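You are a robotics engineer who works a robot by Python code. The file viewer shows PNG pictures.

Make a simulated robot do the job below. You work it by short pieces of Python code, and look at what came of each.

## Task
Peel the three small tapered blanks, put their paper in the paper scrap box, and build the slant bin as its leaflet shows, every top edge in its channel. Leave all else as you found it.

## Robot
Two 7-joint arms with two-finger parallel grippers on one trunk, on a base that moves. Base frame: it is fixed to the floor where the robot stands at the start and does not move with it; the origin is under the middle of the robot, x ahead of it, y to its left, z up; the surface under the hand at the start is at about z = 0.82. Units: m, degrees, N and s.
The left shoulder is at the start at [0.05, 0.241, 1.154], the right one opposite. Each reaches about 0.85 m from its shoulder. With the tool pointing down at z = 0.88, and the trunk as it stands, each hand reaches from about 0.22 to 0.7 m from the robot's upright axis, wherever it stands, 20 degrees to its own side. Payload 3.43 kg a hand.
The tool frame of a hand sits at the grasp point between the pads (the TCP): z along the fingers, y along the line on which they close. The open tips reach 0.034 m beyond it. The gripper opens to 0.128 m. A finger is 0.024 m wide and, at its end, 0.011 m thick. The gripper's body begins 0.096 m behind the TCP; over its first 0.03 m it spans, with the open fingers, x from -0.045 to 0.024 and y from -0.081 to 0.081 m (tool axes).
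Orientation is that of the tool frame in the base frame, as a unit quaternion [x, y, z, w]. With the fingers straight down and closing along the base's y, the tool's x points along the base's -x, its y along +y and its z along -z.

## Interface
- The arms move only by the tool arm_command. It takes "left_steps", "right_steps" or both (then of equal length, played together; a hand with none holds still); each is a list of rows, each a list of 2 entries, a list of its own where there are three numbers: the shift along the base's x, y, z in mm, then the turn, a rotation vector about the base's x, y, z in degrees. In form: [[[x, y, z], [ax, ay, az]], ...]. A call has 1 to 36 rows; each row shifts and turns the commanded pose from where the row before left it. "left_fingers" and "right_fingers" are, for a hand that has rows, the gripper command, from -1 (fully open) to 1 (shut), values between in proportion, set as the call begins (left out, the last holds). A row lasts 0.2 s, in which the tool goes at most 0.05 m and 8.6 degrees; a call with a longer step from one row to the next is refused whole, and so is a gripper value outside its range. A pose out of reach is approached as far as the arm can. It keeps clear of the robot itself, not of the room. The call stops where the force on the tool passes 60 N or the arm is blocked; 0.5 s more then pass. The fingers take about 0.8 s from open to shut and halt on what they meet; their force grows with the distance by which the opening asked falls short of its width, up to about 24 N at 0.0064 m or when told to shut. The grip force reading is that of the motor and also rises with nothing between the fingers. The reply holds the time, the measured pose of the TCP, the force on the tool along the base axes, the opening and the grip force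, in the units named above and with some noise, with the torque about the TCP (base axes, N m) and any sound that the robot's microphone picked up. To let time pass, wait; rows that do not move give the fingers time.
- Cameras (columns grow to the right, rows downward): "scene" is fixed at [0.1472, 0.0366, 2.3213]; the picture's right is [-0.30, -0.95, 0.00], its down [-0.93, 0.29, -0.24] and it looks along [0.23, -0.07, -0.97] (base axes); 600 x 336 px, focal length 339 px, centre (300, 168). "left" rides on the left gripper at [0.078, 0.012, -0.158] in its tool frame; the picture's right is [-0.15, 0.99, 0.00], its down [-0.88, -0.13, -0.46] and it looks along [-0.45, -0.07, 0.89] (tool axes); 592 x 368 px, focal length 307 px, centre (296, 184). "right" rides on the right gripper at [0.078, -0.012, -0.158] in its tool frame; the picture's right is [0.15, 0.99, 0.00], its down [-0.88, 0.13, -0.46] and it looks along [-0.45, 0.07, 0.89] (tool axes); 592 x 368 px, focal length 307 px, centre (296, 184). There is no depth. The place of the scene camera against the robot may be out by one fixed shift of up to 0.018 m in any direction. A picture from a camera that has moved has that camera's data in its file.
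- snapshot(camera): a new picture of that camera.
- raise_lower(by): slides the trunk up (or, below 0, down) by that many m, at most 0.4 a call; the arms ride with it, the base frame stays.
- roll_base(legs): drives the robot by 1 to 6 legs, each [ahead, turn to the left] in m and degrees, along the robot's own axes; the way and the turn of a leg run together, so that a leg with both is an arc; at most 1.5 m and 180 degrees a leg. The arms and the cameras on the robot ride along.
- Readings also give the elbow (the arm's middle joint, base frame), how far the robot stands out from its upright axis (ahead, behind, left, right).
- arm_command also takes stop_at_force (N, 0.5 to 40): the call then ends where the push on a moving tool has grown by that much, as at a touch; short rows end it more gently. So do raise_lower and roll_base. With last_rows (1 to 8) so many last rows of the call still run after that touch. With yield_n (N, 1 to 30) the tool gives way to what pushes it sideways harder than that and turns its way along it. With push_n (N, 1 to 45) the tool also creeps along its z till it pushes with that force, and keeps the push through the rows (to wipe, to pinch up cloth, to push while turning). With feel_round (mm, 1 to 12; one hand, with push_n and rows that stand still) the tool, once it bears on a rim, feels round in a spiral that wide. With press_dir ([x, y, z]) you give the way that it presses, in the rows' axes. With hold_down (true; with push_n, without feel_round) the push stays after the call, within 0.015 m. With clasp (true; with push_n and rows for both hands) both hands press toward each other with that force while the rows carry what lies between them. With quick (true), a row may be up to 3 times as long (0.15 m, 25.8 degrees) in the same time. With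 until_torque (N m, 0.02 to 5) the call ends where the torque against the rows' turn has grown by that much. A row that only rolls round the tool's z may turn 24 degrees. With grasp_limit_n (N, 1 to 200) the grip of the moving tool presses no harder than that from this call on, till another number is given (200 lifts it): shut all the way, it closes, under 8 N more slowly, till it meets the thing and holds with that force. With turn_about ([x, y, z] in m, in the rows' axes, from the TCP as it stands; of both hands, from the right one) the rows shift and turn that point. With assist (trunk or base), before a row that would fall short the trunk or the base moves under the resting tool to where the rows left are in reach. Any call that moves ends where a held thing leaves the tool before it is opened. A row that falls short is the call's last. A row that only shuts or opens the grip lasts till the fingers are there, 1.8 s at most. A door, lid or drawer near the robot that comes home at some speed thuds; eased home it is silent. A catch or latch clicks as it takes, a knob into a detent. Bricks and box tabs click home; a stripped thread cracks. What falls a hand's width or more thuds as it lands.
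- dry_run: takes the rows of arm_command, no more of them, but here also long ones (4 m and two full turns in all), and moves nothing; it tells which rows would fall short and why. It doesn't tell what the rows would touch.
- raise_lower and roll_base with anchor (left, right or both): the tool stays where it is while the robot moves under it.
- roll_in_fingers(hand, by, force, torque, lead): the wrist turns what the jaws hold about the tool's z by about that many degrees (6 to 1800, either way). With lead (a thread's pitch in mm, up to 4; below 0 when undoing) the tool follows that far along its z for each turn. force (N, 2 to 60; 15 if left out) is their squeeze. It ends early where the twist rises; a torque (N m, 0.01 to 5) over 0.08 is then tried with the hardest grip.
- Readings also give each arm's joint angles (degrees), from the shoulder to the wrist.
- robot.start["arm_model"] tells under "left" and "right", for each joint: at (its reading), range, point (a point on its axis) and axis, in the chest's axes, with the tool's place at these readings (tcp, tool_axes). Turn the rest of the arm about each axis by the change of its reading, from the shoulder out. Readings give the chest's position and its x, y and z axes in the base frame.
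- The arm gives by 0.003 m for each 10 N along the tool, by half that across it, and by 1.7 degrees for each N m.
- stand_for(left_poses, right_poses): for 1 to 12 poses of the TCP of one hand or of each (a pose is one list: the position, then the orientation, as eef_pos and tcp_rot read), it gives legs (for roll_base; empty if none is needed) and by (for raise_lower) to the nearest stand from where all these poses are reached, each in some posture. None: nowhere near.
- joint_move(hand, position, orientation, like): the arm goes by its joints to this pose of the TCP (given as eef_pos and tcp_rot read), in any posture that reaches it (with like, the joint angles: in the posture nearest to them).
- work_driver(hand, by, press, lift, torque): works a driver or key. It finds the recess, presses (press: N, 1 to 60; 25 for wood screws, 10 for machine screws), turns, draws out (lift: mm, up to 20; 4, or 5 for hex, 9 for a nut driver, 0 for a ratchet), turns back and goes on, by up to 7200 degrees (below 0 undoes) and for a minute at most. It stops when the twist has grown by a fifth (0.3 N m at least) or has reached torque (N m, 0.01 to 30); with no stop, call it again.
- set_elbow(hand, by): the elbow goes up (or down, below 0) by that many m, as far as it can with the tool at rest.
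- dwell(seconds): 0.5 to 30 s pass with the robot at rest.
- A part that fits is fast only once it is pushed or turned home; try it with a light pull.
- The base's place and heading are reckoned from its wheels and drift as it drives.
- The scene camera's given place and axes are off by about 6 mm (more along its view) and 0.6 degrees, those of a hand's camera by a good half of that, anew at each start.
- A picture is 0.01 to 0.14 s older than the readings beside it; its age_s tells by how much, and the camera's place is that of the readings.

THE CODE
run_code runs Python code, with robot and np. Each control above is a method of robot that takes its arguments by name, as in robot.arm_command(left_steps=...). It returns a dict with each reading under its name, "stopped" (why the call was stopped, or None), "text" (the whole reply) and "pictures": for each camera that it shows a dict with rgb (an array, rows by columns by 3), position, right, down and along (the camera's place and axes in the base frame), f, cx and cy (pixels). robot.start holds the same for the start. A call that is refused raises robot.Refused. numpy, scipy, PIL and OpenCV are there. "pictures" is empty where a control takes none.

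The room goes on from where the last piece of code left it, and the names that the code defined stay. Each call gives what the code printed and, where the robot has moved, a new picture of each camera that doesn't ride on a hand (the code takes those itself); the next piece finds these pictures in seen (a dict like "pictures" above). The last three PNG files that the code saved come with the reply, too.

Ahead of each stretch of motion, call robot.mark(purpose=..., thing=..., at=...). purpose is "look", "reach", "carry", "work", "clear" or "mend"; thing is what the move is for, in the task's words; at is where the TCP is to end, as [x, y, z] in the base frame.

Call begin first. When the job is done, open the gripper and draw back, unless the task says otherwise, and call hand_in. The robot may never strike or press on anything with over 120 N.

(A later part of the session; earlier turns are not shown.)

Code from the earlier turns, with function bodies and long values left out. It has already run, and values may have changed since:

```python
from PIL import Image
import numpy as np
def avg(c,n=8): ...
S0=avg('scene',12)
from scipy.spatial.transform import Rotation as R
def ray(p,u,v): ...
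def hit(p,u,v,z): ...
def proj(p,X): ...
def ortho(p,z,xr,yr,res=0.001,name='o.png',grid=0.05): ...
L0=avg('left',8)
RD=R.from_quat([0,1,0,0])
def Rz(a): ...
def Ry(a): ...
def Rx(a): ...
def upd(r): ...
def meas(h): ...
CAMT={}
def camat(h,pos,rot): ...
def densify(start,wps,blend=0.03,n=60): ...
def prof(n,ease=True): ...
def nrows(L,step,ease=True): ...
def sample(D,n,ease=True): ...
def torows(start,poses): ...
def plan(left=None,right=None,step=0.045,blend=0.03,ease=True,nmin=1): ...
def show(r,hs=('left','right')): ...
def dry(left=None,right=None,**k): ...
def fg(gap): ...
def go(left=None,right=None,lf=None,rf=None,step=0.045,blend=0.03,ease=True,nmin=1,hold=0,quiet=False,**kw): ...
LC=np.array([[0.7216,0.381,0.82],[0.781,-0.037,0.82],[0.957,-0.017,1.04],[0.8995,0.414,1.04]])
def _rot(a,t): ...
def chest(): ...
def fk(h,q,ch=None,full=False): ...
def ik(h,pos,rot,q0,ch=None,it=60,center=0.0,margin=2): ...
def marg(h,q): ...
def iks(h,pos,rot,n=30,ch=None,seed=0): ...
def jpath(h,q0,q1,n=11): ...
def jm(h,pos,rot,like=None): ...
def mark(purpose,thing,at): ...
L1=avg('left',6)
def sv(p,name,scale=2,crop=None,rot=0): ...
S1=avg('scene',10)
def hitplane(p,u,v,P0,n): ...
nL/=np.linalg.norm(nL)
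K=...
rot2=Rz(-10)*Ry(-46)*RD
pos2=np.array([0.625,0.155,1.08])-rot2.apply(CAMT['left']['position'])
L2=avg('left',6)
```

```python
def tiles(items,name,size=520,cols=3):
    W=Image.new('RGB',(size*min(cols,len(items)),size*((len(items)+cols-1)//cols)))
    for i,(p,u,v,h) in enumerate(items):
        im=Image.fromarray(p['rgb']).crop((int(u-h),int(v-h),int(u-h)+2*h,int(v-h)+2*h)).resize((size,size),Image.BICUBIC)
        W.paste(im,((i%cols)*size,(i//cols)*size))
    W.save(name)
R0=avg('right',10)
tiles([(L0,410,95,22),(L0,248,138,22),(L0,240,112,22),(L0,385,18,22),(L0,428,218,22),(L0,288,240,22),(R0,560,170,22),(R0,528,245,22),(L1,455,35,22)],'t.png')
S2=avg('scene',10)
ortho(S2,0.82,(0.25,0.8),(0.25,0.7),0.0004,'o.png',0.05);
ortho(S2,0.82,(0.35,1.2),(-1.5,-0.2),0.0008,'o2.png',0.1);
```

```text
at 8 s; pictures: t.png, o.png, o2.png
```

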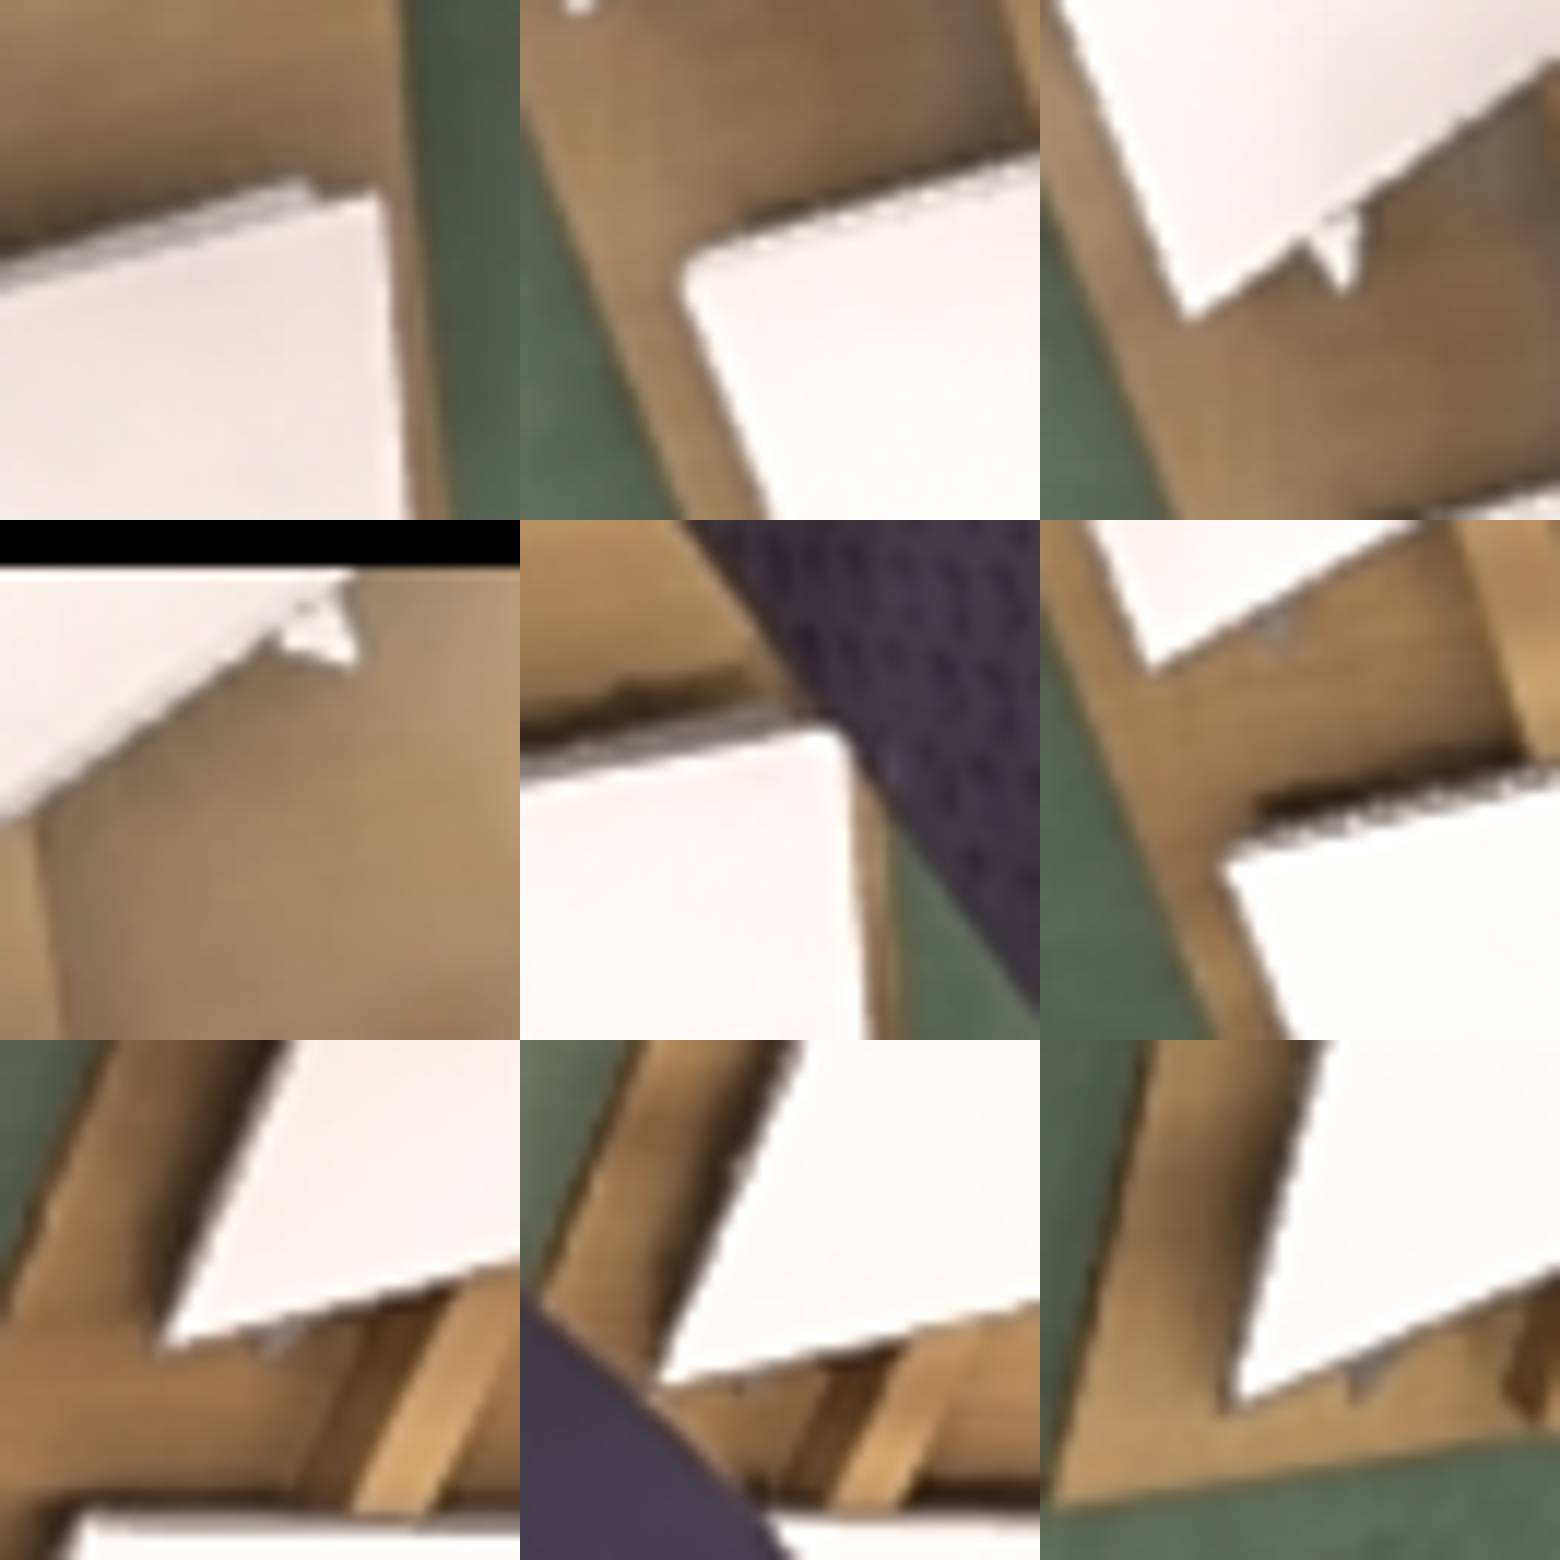

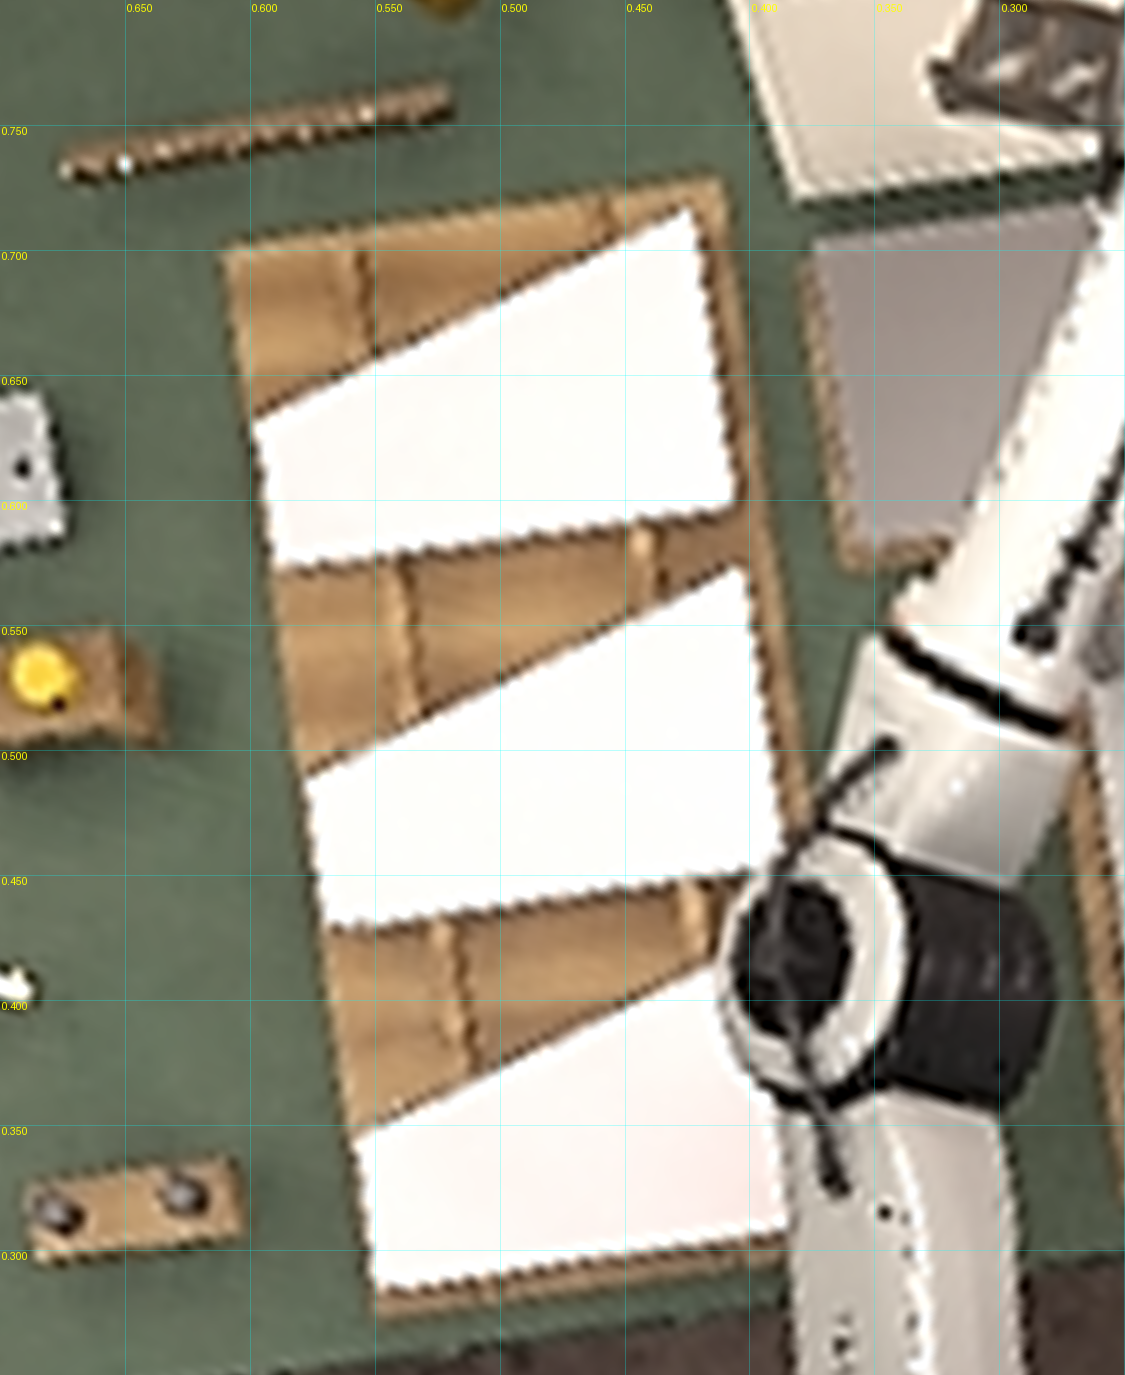

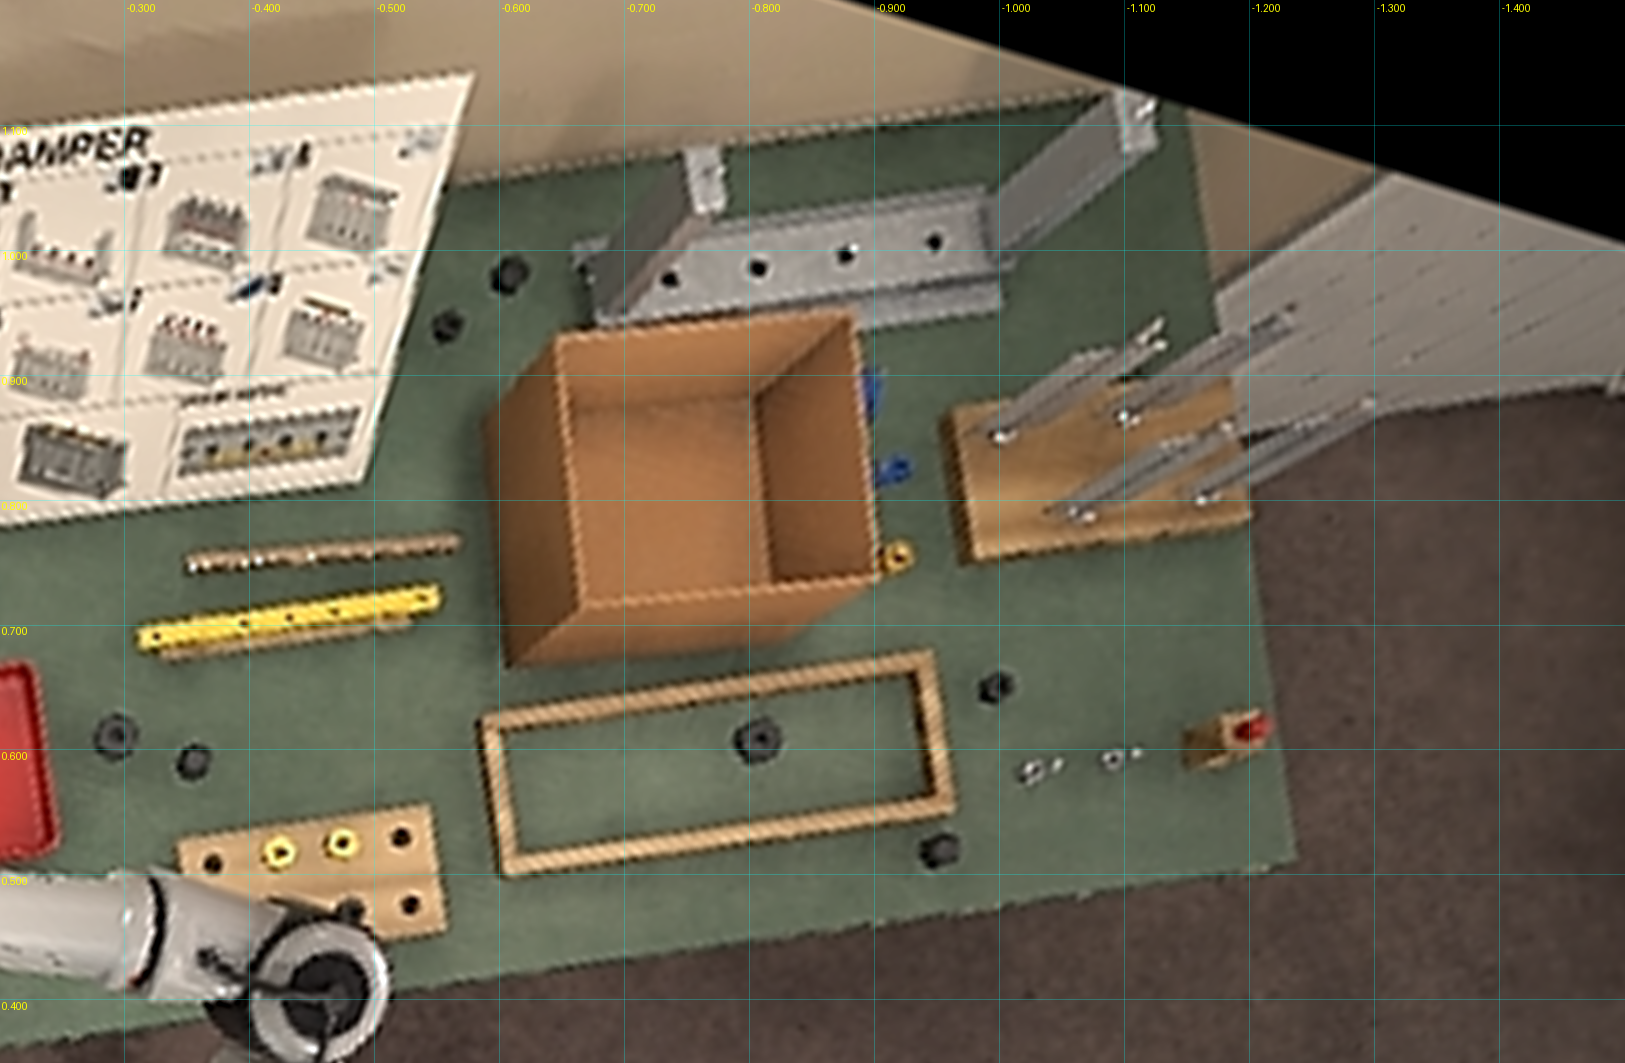

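```python
rotA=Rz(8)*Ry(-12)*RD; posA=np.array([0.60,0.30,1.02])
rotB=Rz(5)*Ry(-35)*RD; posB=np.array([0.47,0.545,0.895])
dry(left=[(posA,rotA),(np.array([0.52,0.48,0.98]),Rz(8)*Ry(-25)*RD),(posB,rotB)])
mark('reach','paper of the tapered blanks',posB)
go(left=[(posA,rotA)])
L3=avg('left',6); sv(L3,'l.png',2.7,None,180)
go(left=[(np.array([0.52,0.48,0.98]),Rz(8)*Ry(-25)*RD),(posB,rotB)])
L4=avg('left',6); sv(L4,'l2.png',2.7,None,180)
```

```text
15 every row is in reach
t 10.6 stopped: None
left [0.5996, 0.2999, 1.0207] [-0.071, 0.992, 0.008, 0.105] F [-0.6, -0.2, 0.1] T [0.01, 0.01, 0.0] gap 0.128 gf 0.1 q [79.1, 36.0, -51.6, 73.7, 62.9, -107.7, 35.1]
left joints allow a turn about the tool's z of: [210.0, -140.0]
t 12.9 stopped: None
left [0.4693, 0.5446, 0.894] [-0.04, 0.953, 0.013, 0.299] F [0.6, 0.5, 0.6] T [-0.03, 0.0, 0.02] gap 0.128 gf 0.1 q [36.6, 96.6, -53.0, 102.4, 80.8, -39.4, 18.7]
left joints allow a turn about the tool's z of: [190.0, -150.0]
at 13 s; pictures: scene, l.png, l2.png
```

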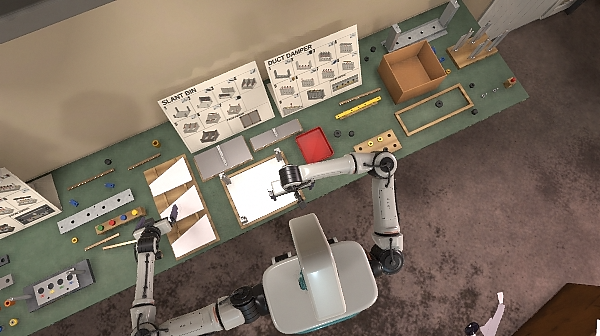

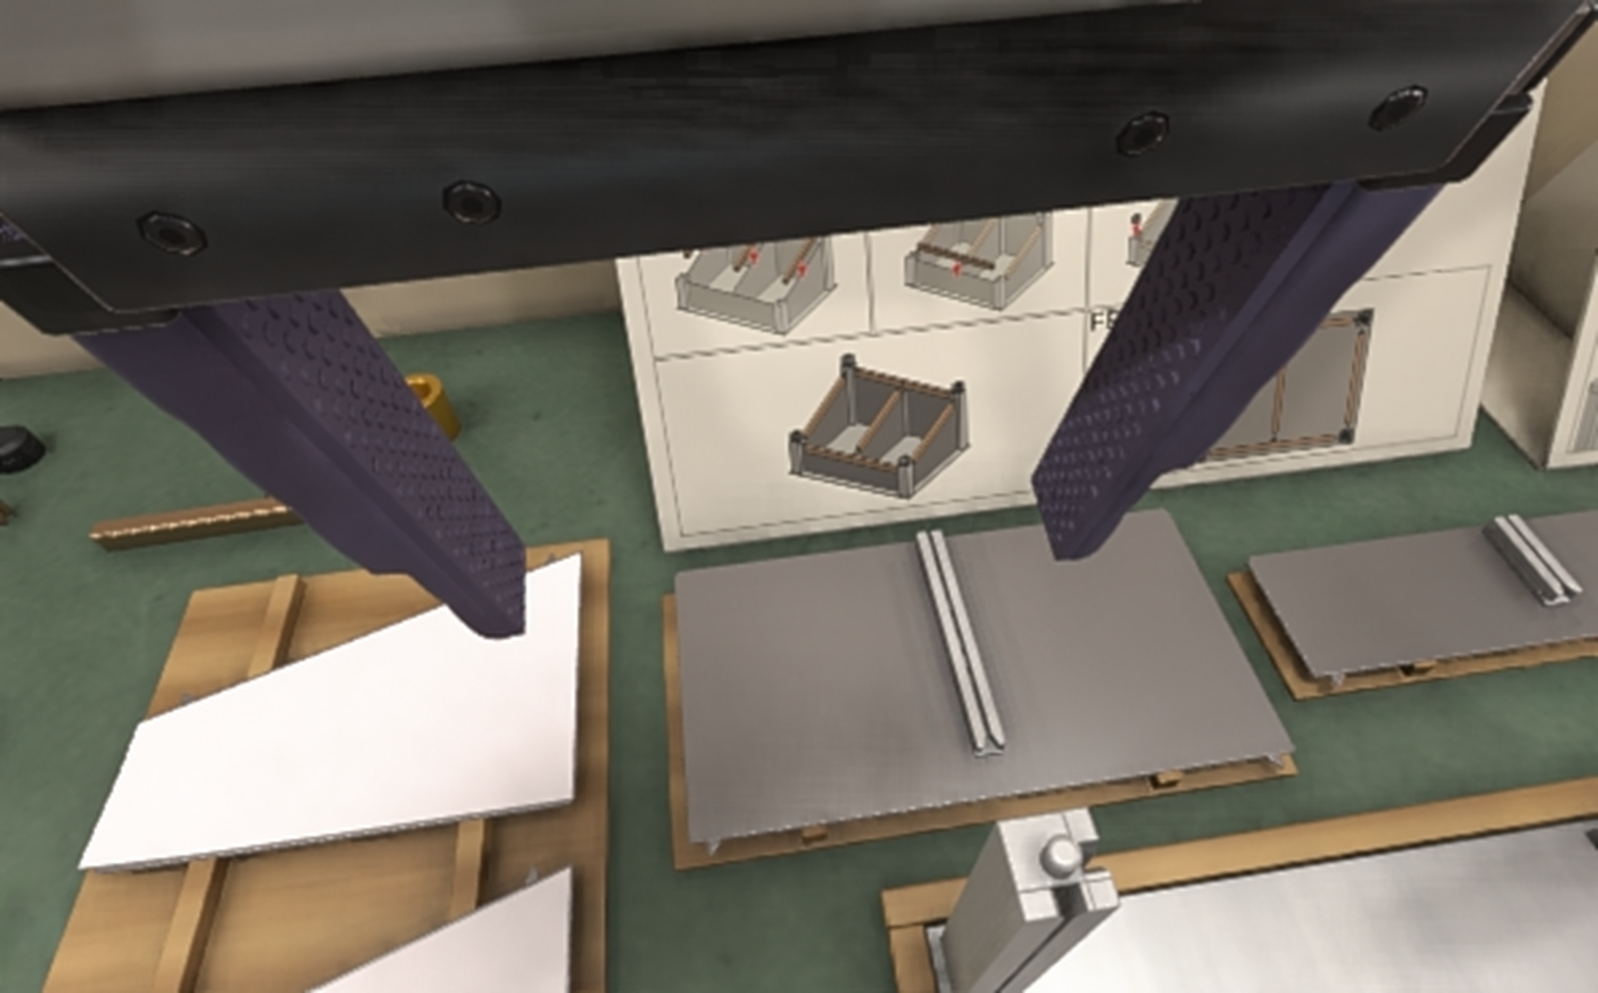

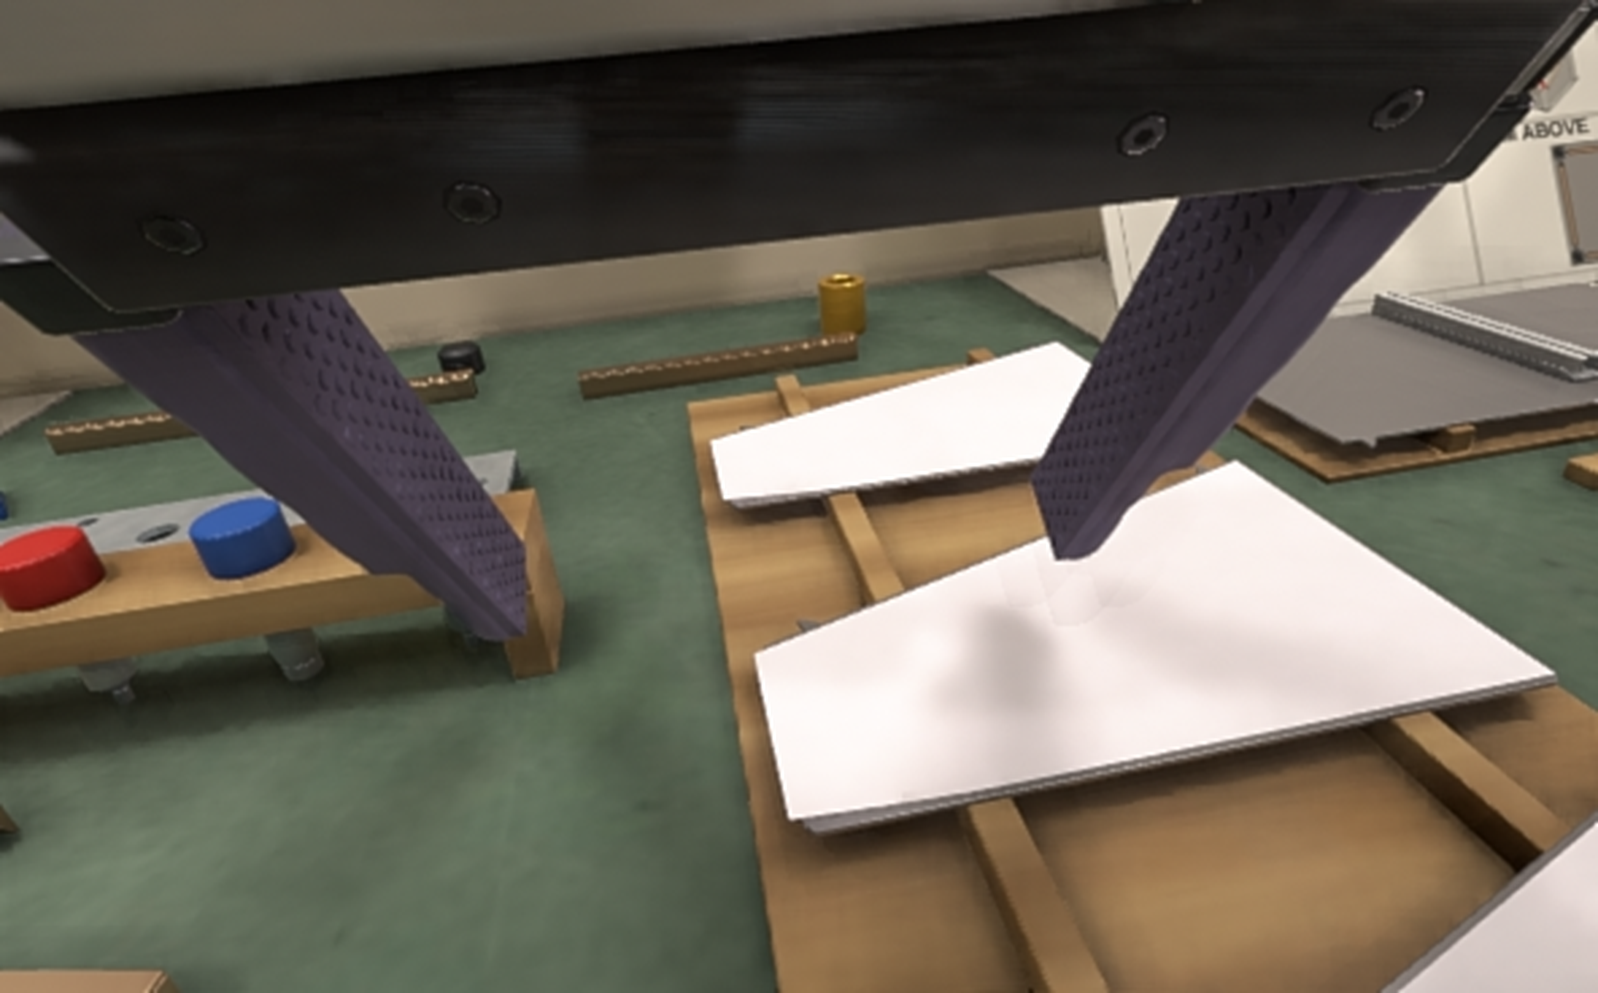

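```python
L4=avg('left',16)
def svr(p,name,scale,box):
    # box in the picture turned by 180 degrees
    im=Image.fromarray(p['rgb'][::-1,::-1].copy()).crop(box); im.resize((int(im.width*scale),int(im.height*scale)),Image.BICUBIC).save(name)
svr(L4,'a.png',12,(265,220,395,320))
svr(L4,'b.png',12,(462,220,592,320))
svr(L4,'c.png',10,(245,110,405,210))
```

```text
at 13 s; pictures: a.png, b.png, c.png
```

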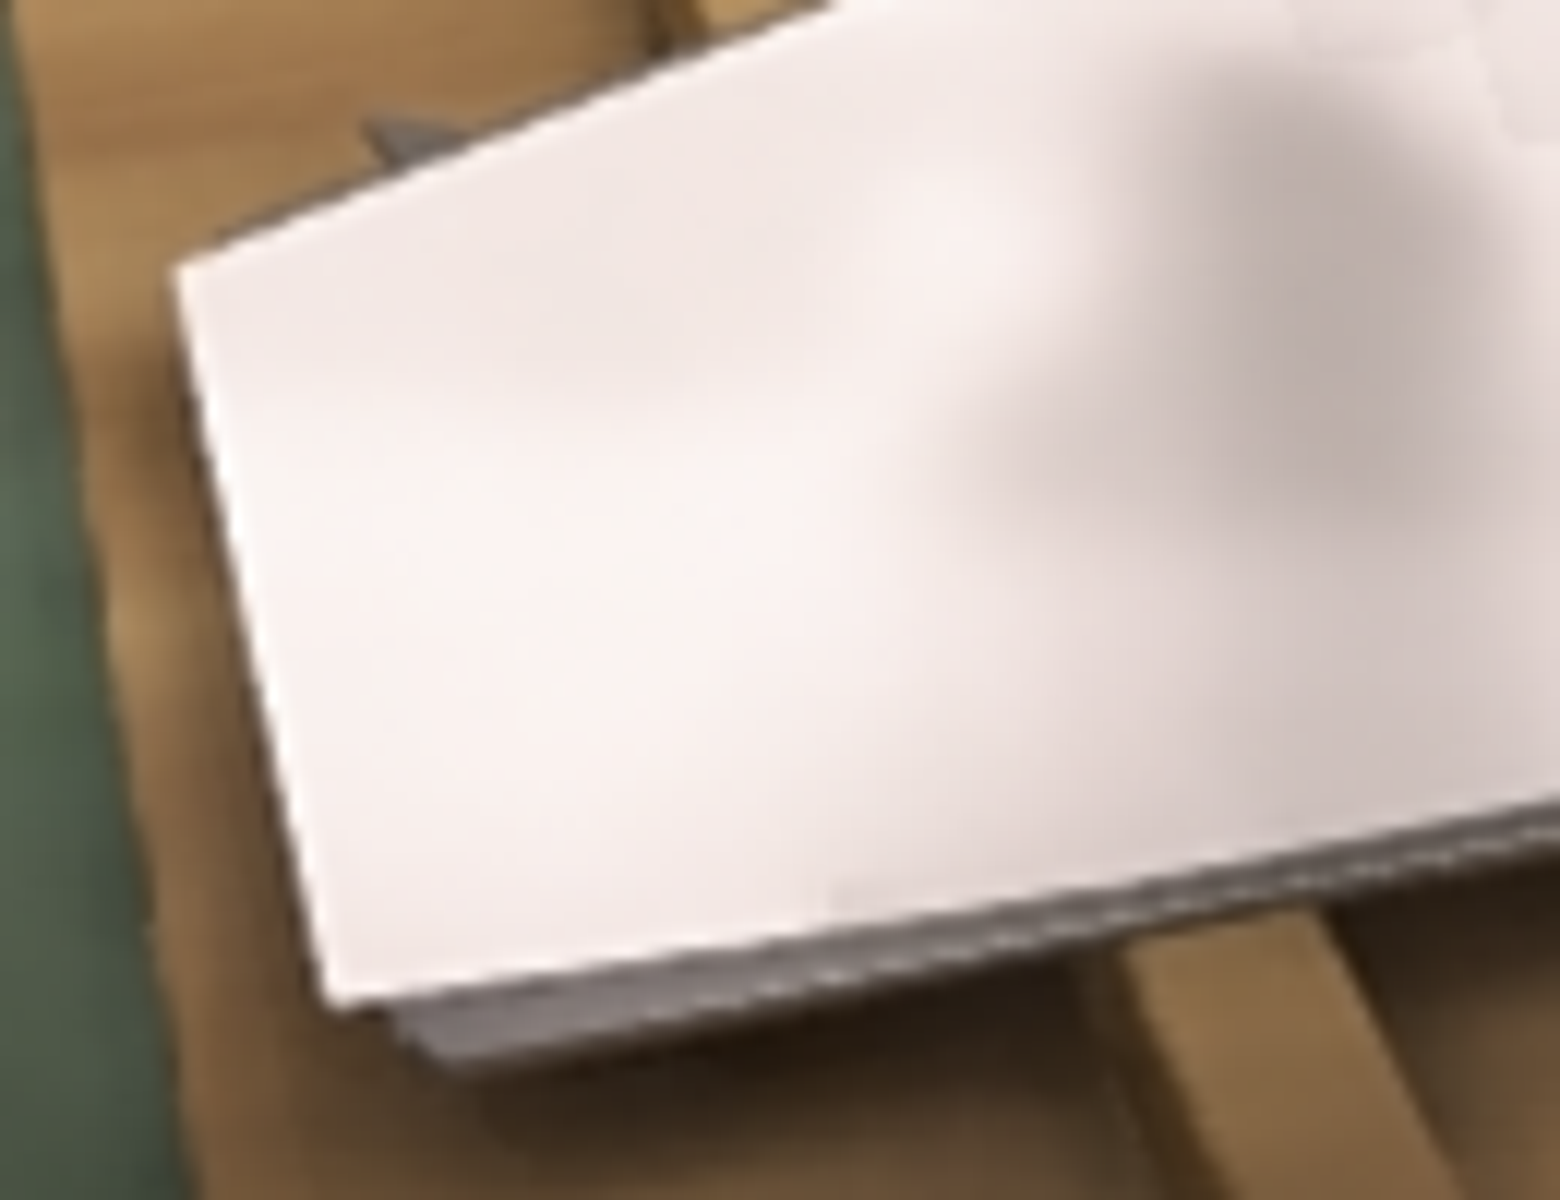

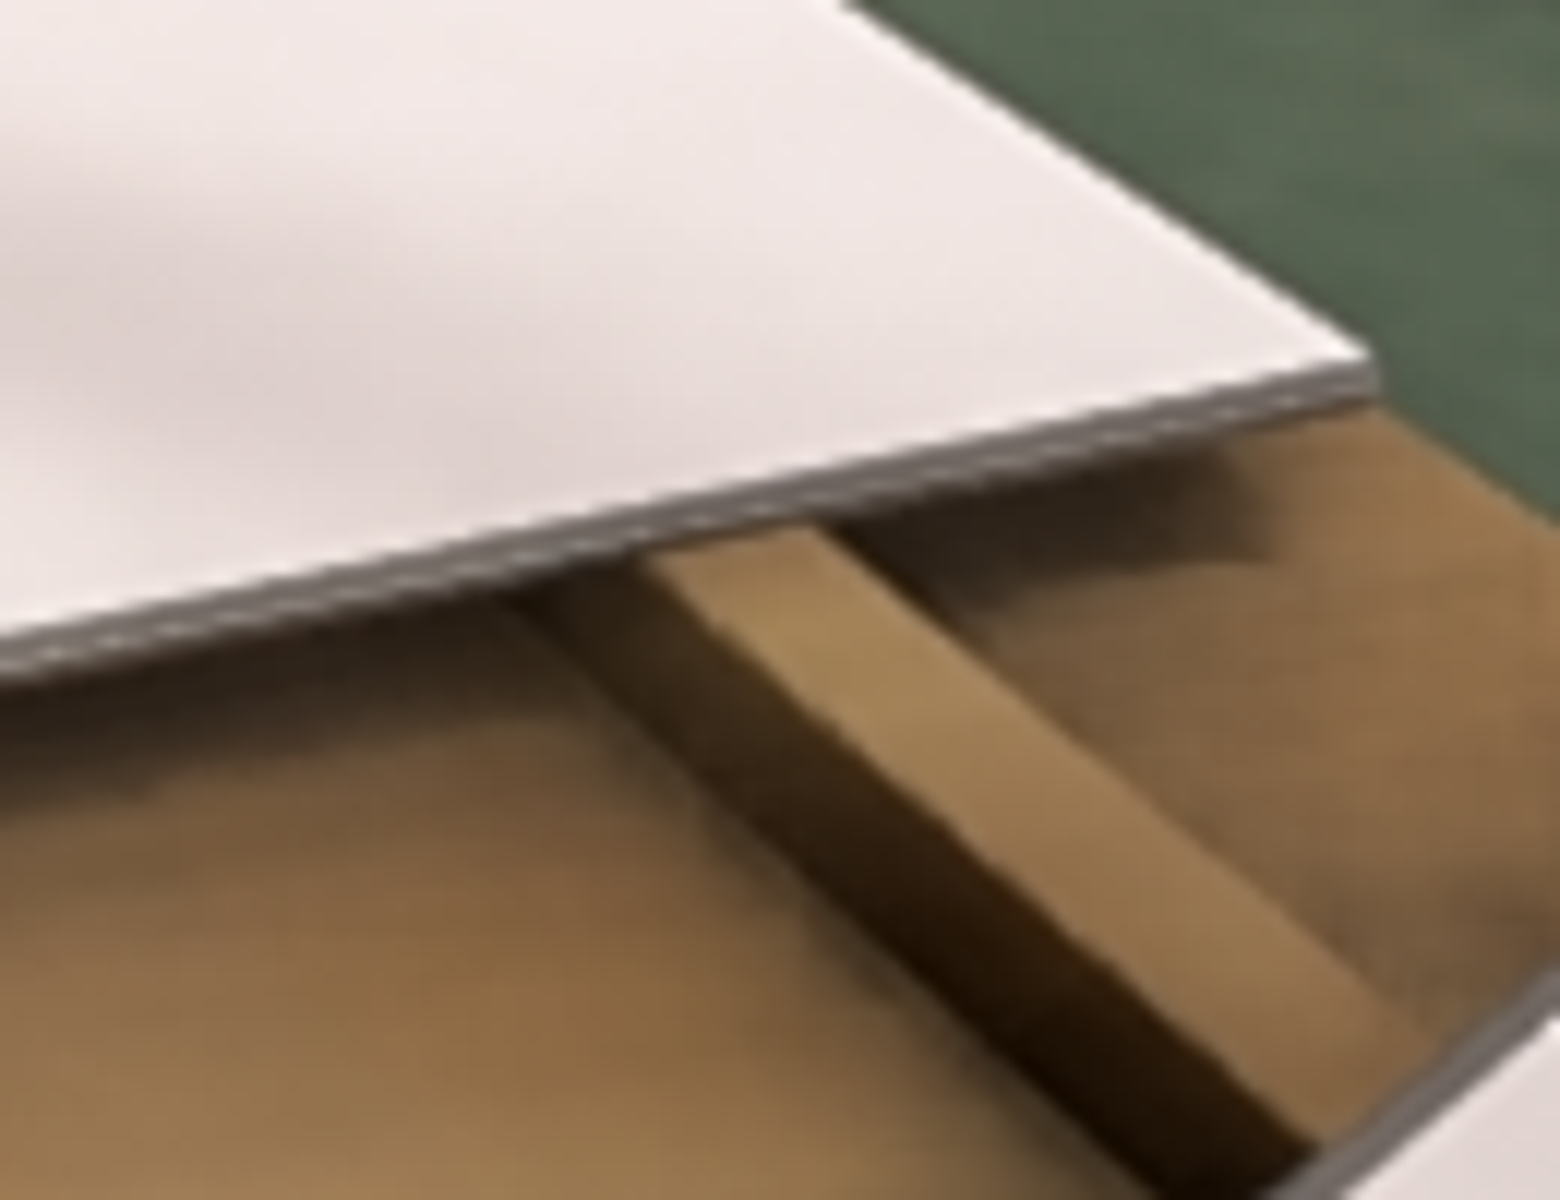

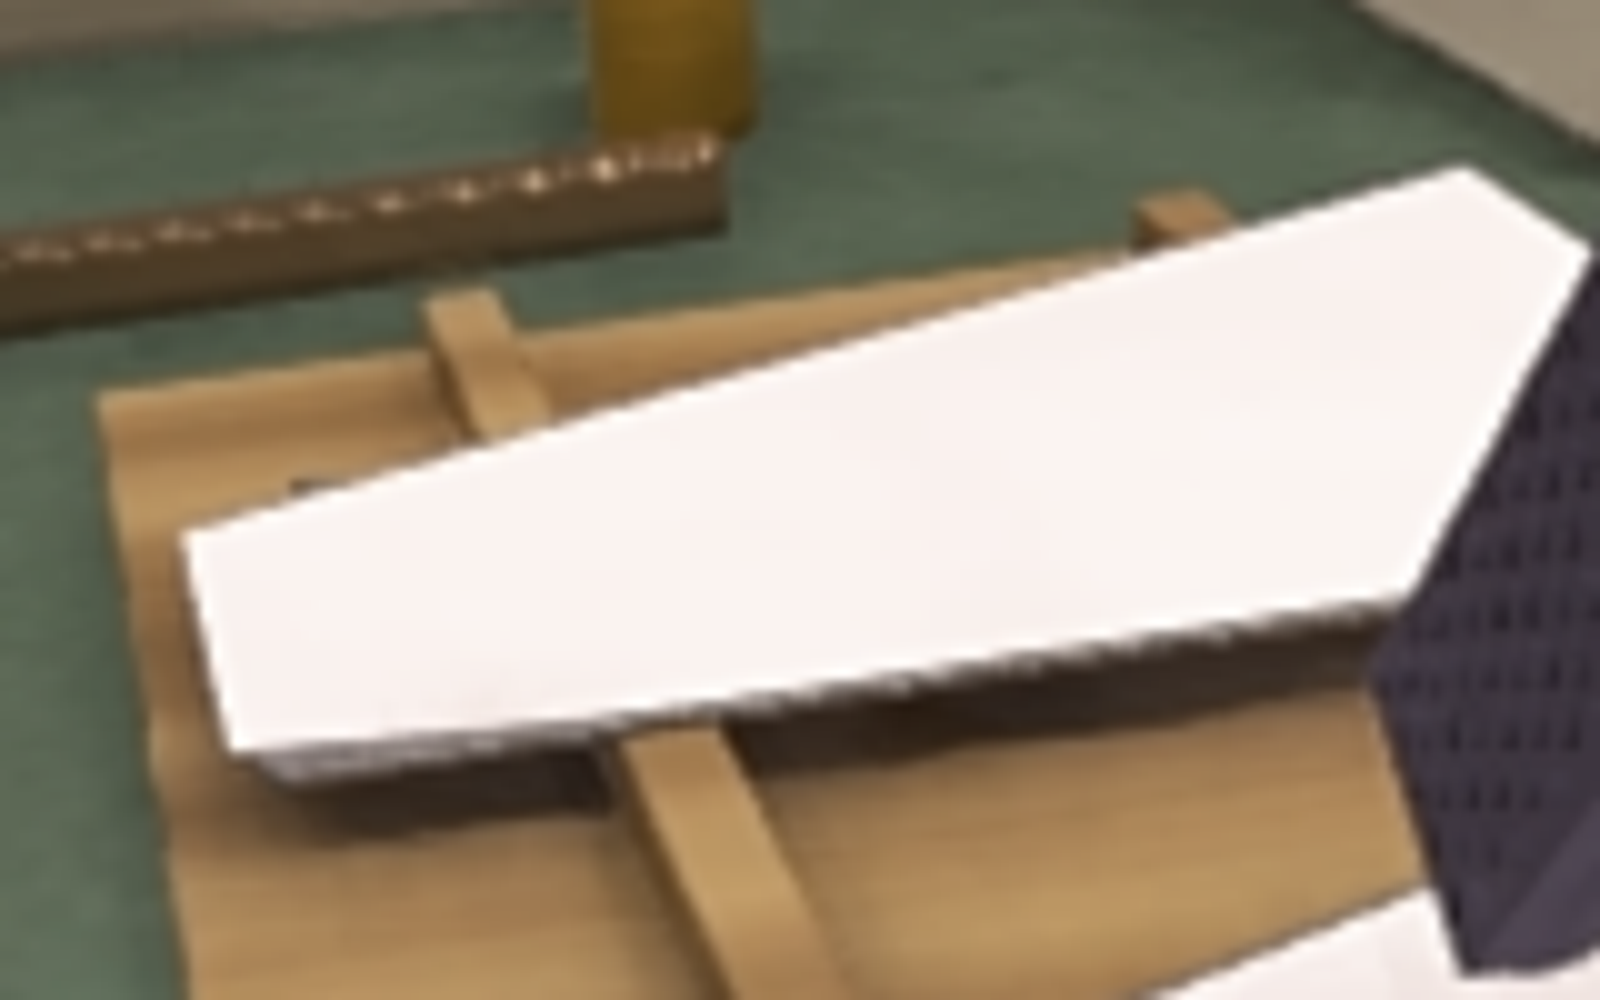

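```python
def tri(obs):
    A=np.zeros((3,3));b=np.zeros(3)
    for p,u,v in obs:
        d=ray(p,u,v);M=np.eye(3)-np.outer(d,d);A+=M;b+=M@p['position']
    X=np.linalg.solve(A,b)
    return X,[np.round(proj(p,X)-[u,v],1).tolist() for p,u,v in obs]
def rr(p,u,v,s=1,o=(0,0)): return (p,592-(o[0]+u/s),368-(o[1]+v/s))
print('B sn',tri([rr(L4,332,1008,12,(265,220)),(L0,420.2,89.2)]))
print('B blank sn',tri([rr(L4,445,1062,12,(265,220)),(L0,388+303/11.82,73+178/11.82)]))
print('B bn',tri([rr(L4,1370,355,12,(462,220)),(L0,239.7,138.8),(R0,240+1373/4.5,60+577/4.5)]))
print('B bf',tri([rr(L4,1237,461,2.7),(L0,275.3,230.9),rr(L3,571,867,2.7),(R0,506+140/11.82,223+345/11.82)]))
print('C sn',tri([rr(L4,230,752,10,(245,110)),(L0,406+325/11.82,196+212/11.82),rr(L3,79,867,2.7)]))
print('C sf',tri([rr(L4,180,535,10,(245,110)),(L0,170+1333/5,1255/5),rr(L3,138,723,2.7)]))
print('C bf',tri([rr(L4,1467,163,10,(245,110)),rr(L3,581,552,2.7),(L1,433+197/11.82,13+365/11.82)]))
print('C bn',tri([rr(L3,574,800,2.7),(L0,266+185/11.82,218+345/11.82)]))
print('pallet far-left',tri([rr(L4,97,398,10,(245,110)),rr(L3,192,591,2.7)]))
print('strip far-left',tri([rr(L4,425,297,10,(245,110)),rr(L3,279,577,2.7)]))
print('B sf', hit(*rr(L4,172,266,12,(265,220)),0.838),hit(*rr(L4,172,266,12,(265,220)),0.842))
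print('chan',tri([rr(L4,583,398,2.7),rr(L3,104,550,2.7)]))
print('leaflet corner',tri([rr(L3,666,550,2.7),(L1,1034/2.5,116/2.5)]))
print('post pin BL',hit(*rr(L3,1060,852,2.7),0.955))
```

```text
B sn (array([0.4349, 0.5532, 0.84  ]), [[2.0, 1.1], [-1.3, -0.5]])
B blank sn (array([0.4336, 0.5481, 0.8373]), [[1.9, 1.1], [-1.2, -0.5]])
B bn (array([0.4561, 0.3736, 0.8356]), [[-1.2, -5.3], [-1.8, -3.3], [0.3, 4.4]])
B bf (array([0.5739, 0.3895, 0.8362]), [[0.4, -2.1], [-1.6, -2.7], [0.9, -1.3], [0.3, 3.8]])
C sn (array([0.5765, 0.5729, 0.8408]), [[0.7, 0.5], [-1.2, -0.9], [0.4, 0.7]])
C sf (array([0.634 , 0.5813, 0.8383]), [[0.4, 0.3], [-0.7, -0.6], [0.2, 0.4]])
C bf (array([0.7163, 0.4089, 0.8392]), [[-0.1, 0.2], [1.0, 0.0], [-1.1, -0.1]])
C bn (array([0.6013, 0.3932, 0.8364]), [[1.0, 1.4], [-1.1, -1.1]])
pallet far-left (array([0.7059, 0.598 , 0.8274]), [[0.1, 0.1], [-0.2, -0.1]])
strip far-left (array([0.7075, 0.5519, 0.8363]), [[-0.3, -0.2], [0.3, 0.2]])
B sf [0.4915 0.5605 0.838 ] [0.4865 0.56   0.842 ]
chan (array([0.7324, 0.6565, 0.8262]), [[0.1, 0.1], [-0.2, -0.1]])
leaflet corner (array([0.7198, 0.3682, 0.8355]), [[0.2, 0.4], [-0.2, -0.4]])
post pin BL [0.5453 0.2397 0.955 ]
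at 13 s; pictures: none, as the robot has not moved
```

```python
import time
rs=[robot.snapshot(camera='left') for i in range(6)]
for r in rs: print(r['pictures']['left']['position'],r['pictures']['left']['along'],r.get('left_eef_pos'),r.get('left_tcp_rot'))
print(rs[0]['text'])
I=R.identity()
for h in ('left','right'):
    c=camat(h,np.zeros(3),I)
    print(h,proj(c,[[0.012,-0.064,0.034],[-0.012,-0.064,0.034],[0.012,0.064,0.034],[-0.012,0.064,0.034]]))
tiles([(L4,200,175,25),(L4,405,148,25),(L3,200,175,25),(R0,190,138,25),(R0,395,165,25),(L0,405,148,25)],'t.png')
sv(S2,'s.png',7,(240,190,420,336))
for uv in [(272,259),(290,254),(330,241),(337,239)]: print([hit(S2,*uv,z).round(3) for z in (0.1,0.3)])
```

```text
[0.3148 0.5427 0.98  ] [ 0.8799  0.0085 -0.4751] None None
[0.3148 0.5427 0.98  ] [ 0.8799  0.0085 -0.4751] None None
[0.3148 0.5427 0.98  ] [ 0.8799  0.0085 -0.4751] None None
[0.3148 0.5427 0.98  ] [ 0.8799  0.0085 -0.4751] None None
[0.3148 0.5427 0.98  ] [ 0.8799  0.0085 -0.4751] None None
[0.3148 0.5427 0.98  ] [ 0.8799  0.0085 -0.4751] None None
taken
left [[197.8171 155.0508]
 [207.6969 186.4095]
 [390.2728 127.6626]
 [390.5729 161.6938]]
right [[200.783  129.2962]
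 [200.567  163.3778]
 [393.7492 156.1891]
 [383.9291 187.5615]]
[array([0.163, 0.218, 0.1  ]), array([0.161, 0.201, 0.3  ])]
[array([0.158, 0.1  , 0.1  ]), array([0.157, 0.094, 0.3  ])]
[array([ 0.159, -0.169,  0.1  ]), array([ 0.158, -0.15 ,  0.3  ])]
[array([ 0.157, -0.215,  0.1  ]), array([ 0.156, -0.193,  0.3  ])]
at 13 s; pictures: t.png, s.png
```

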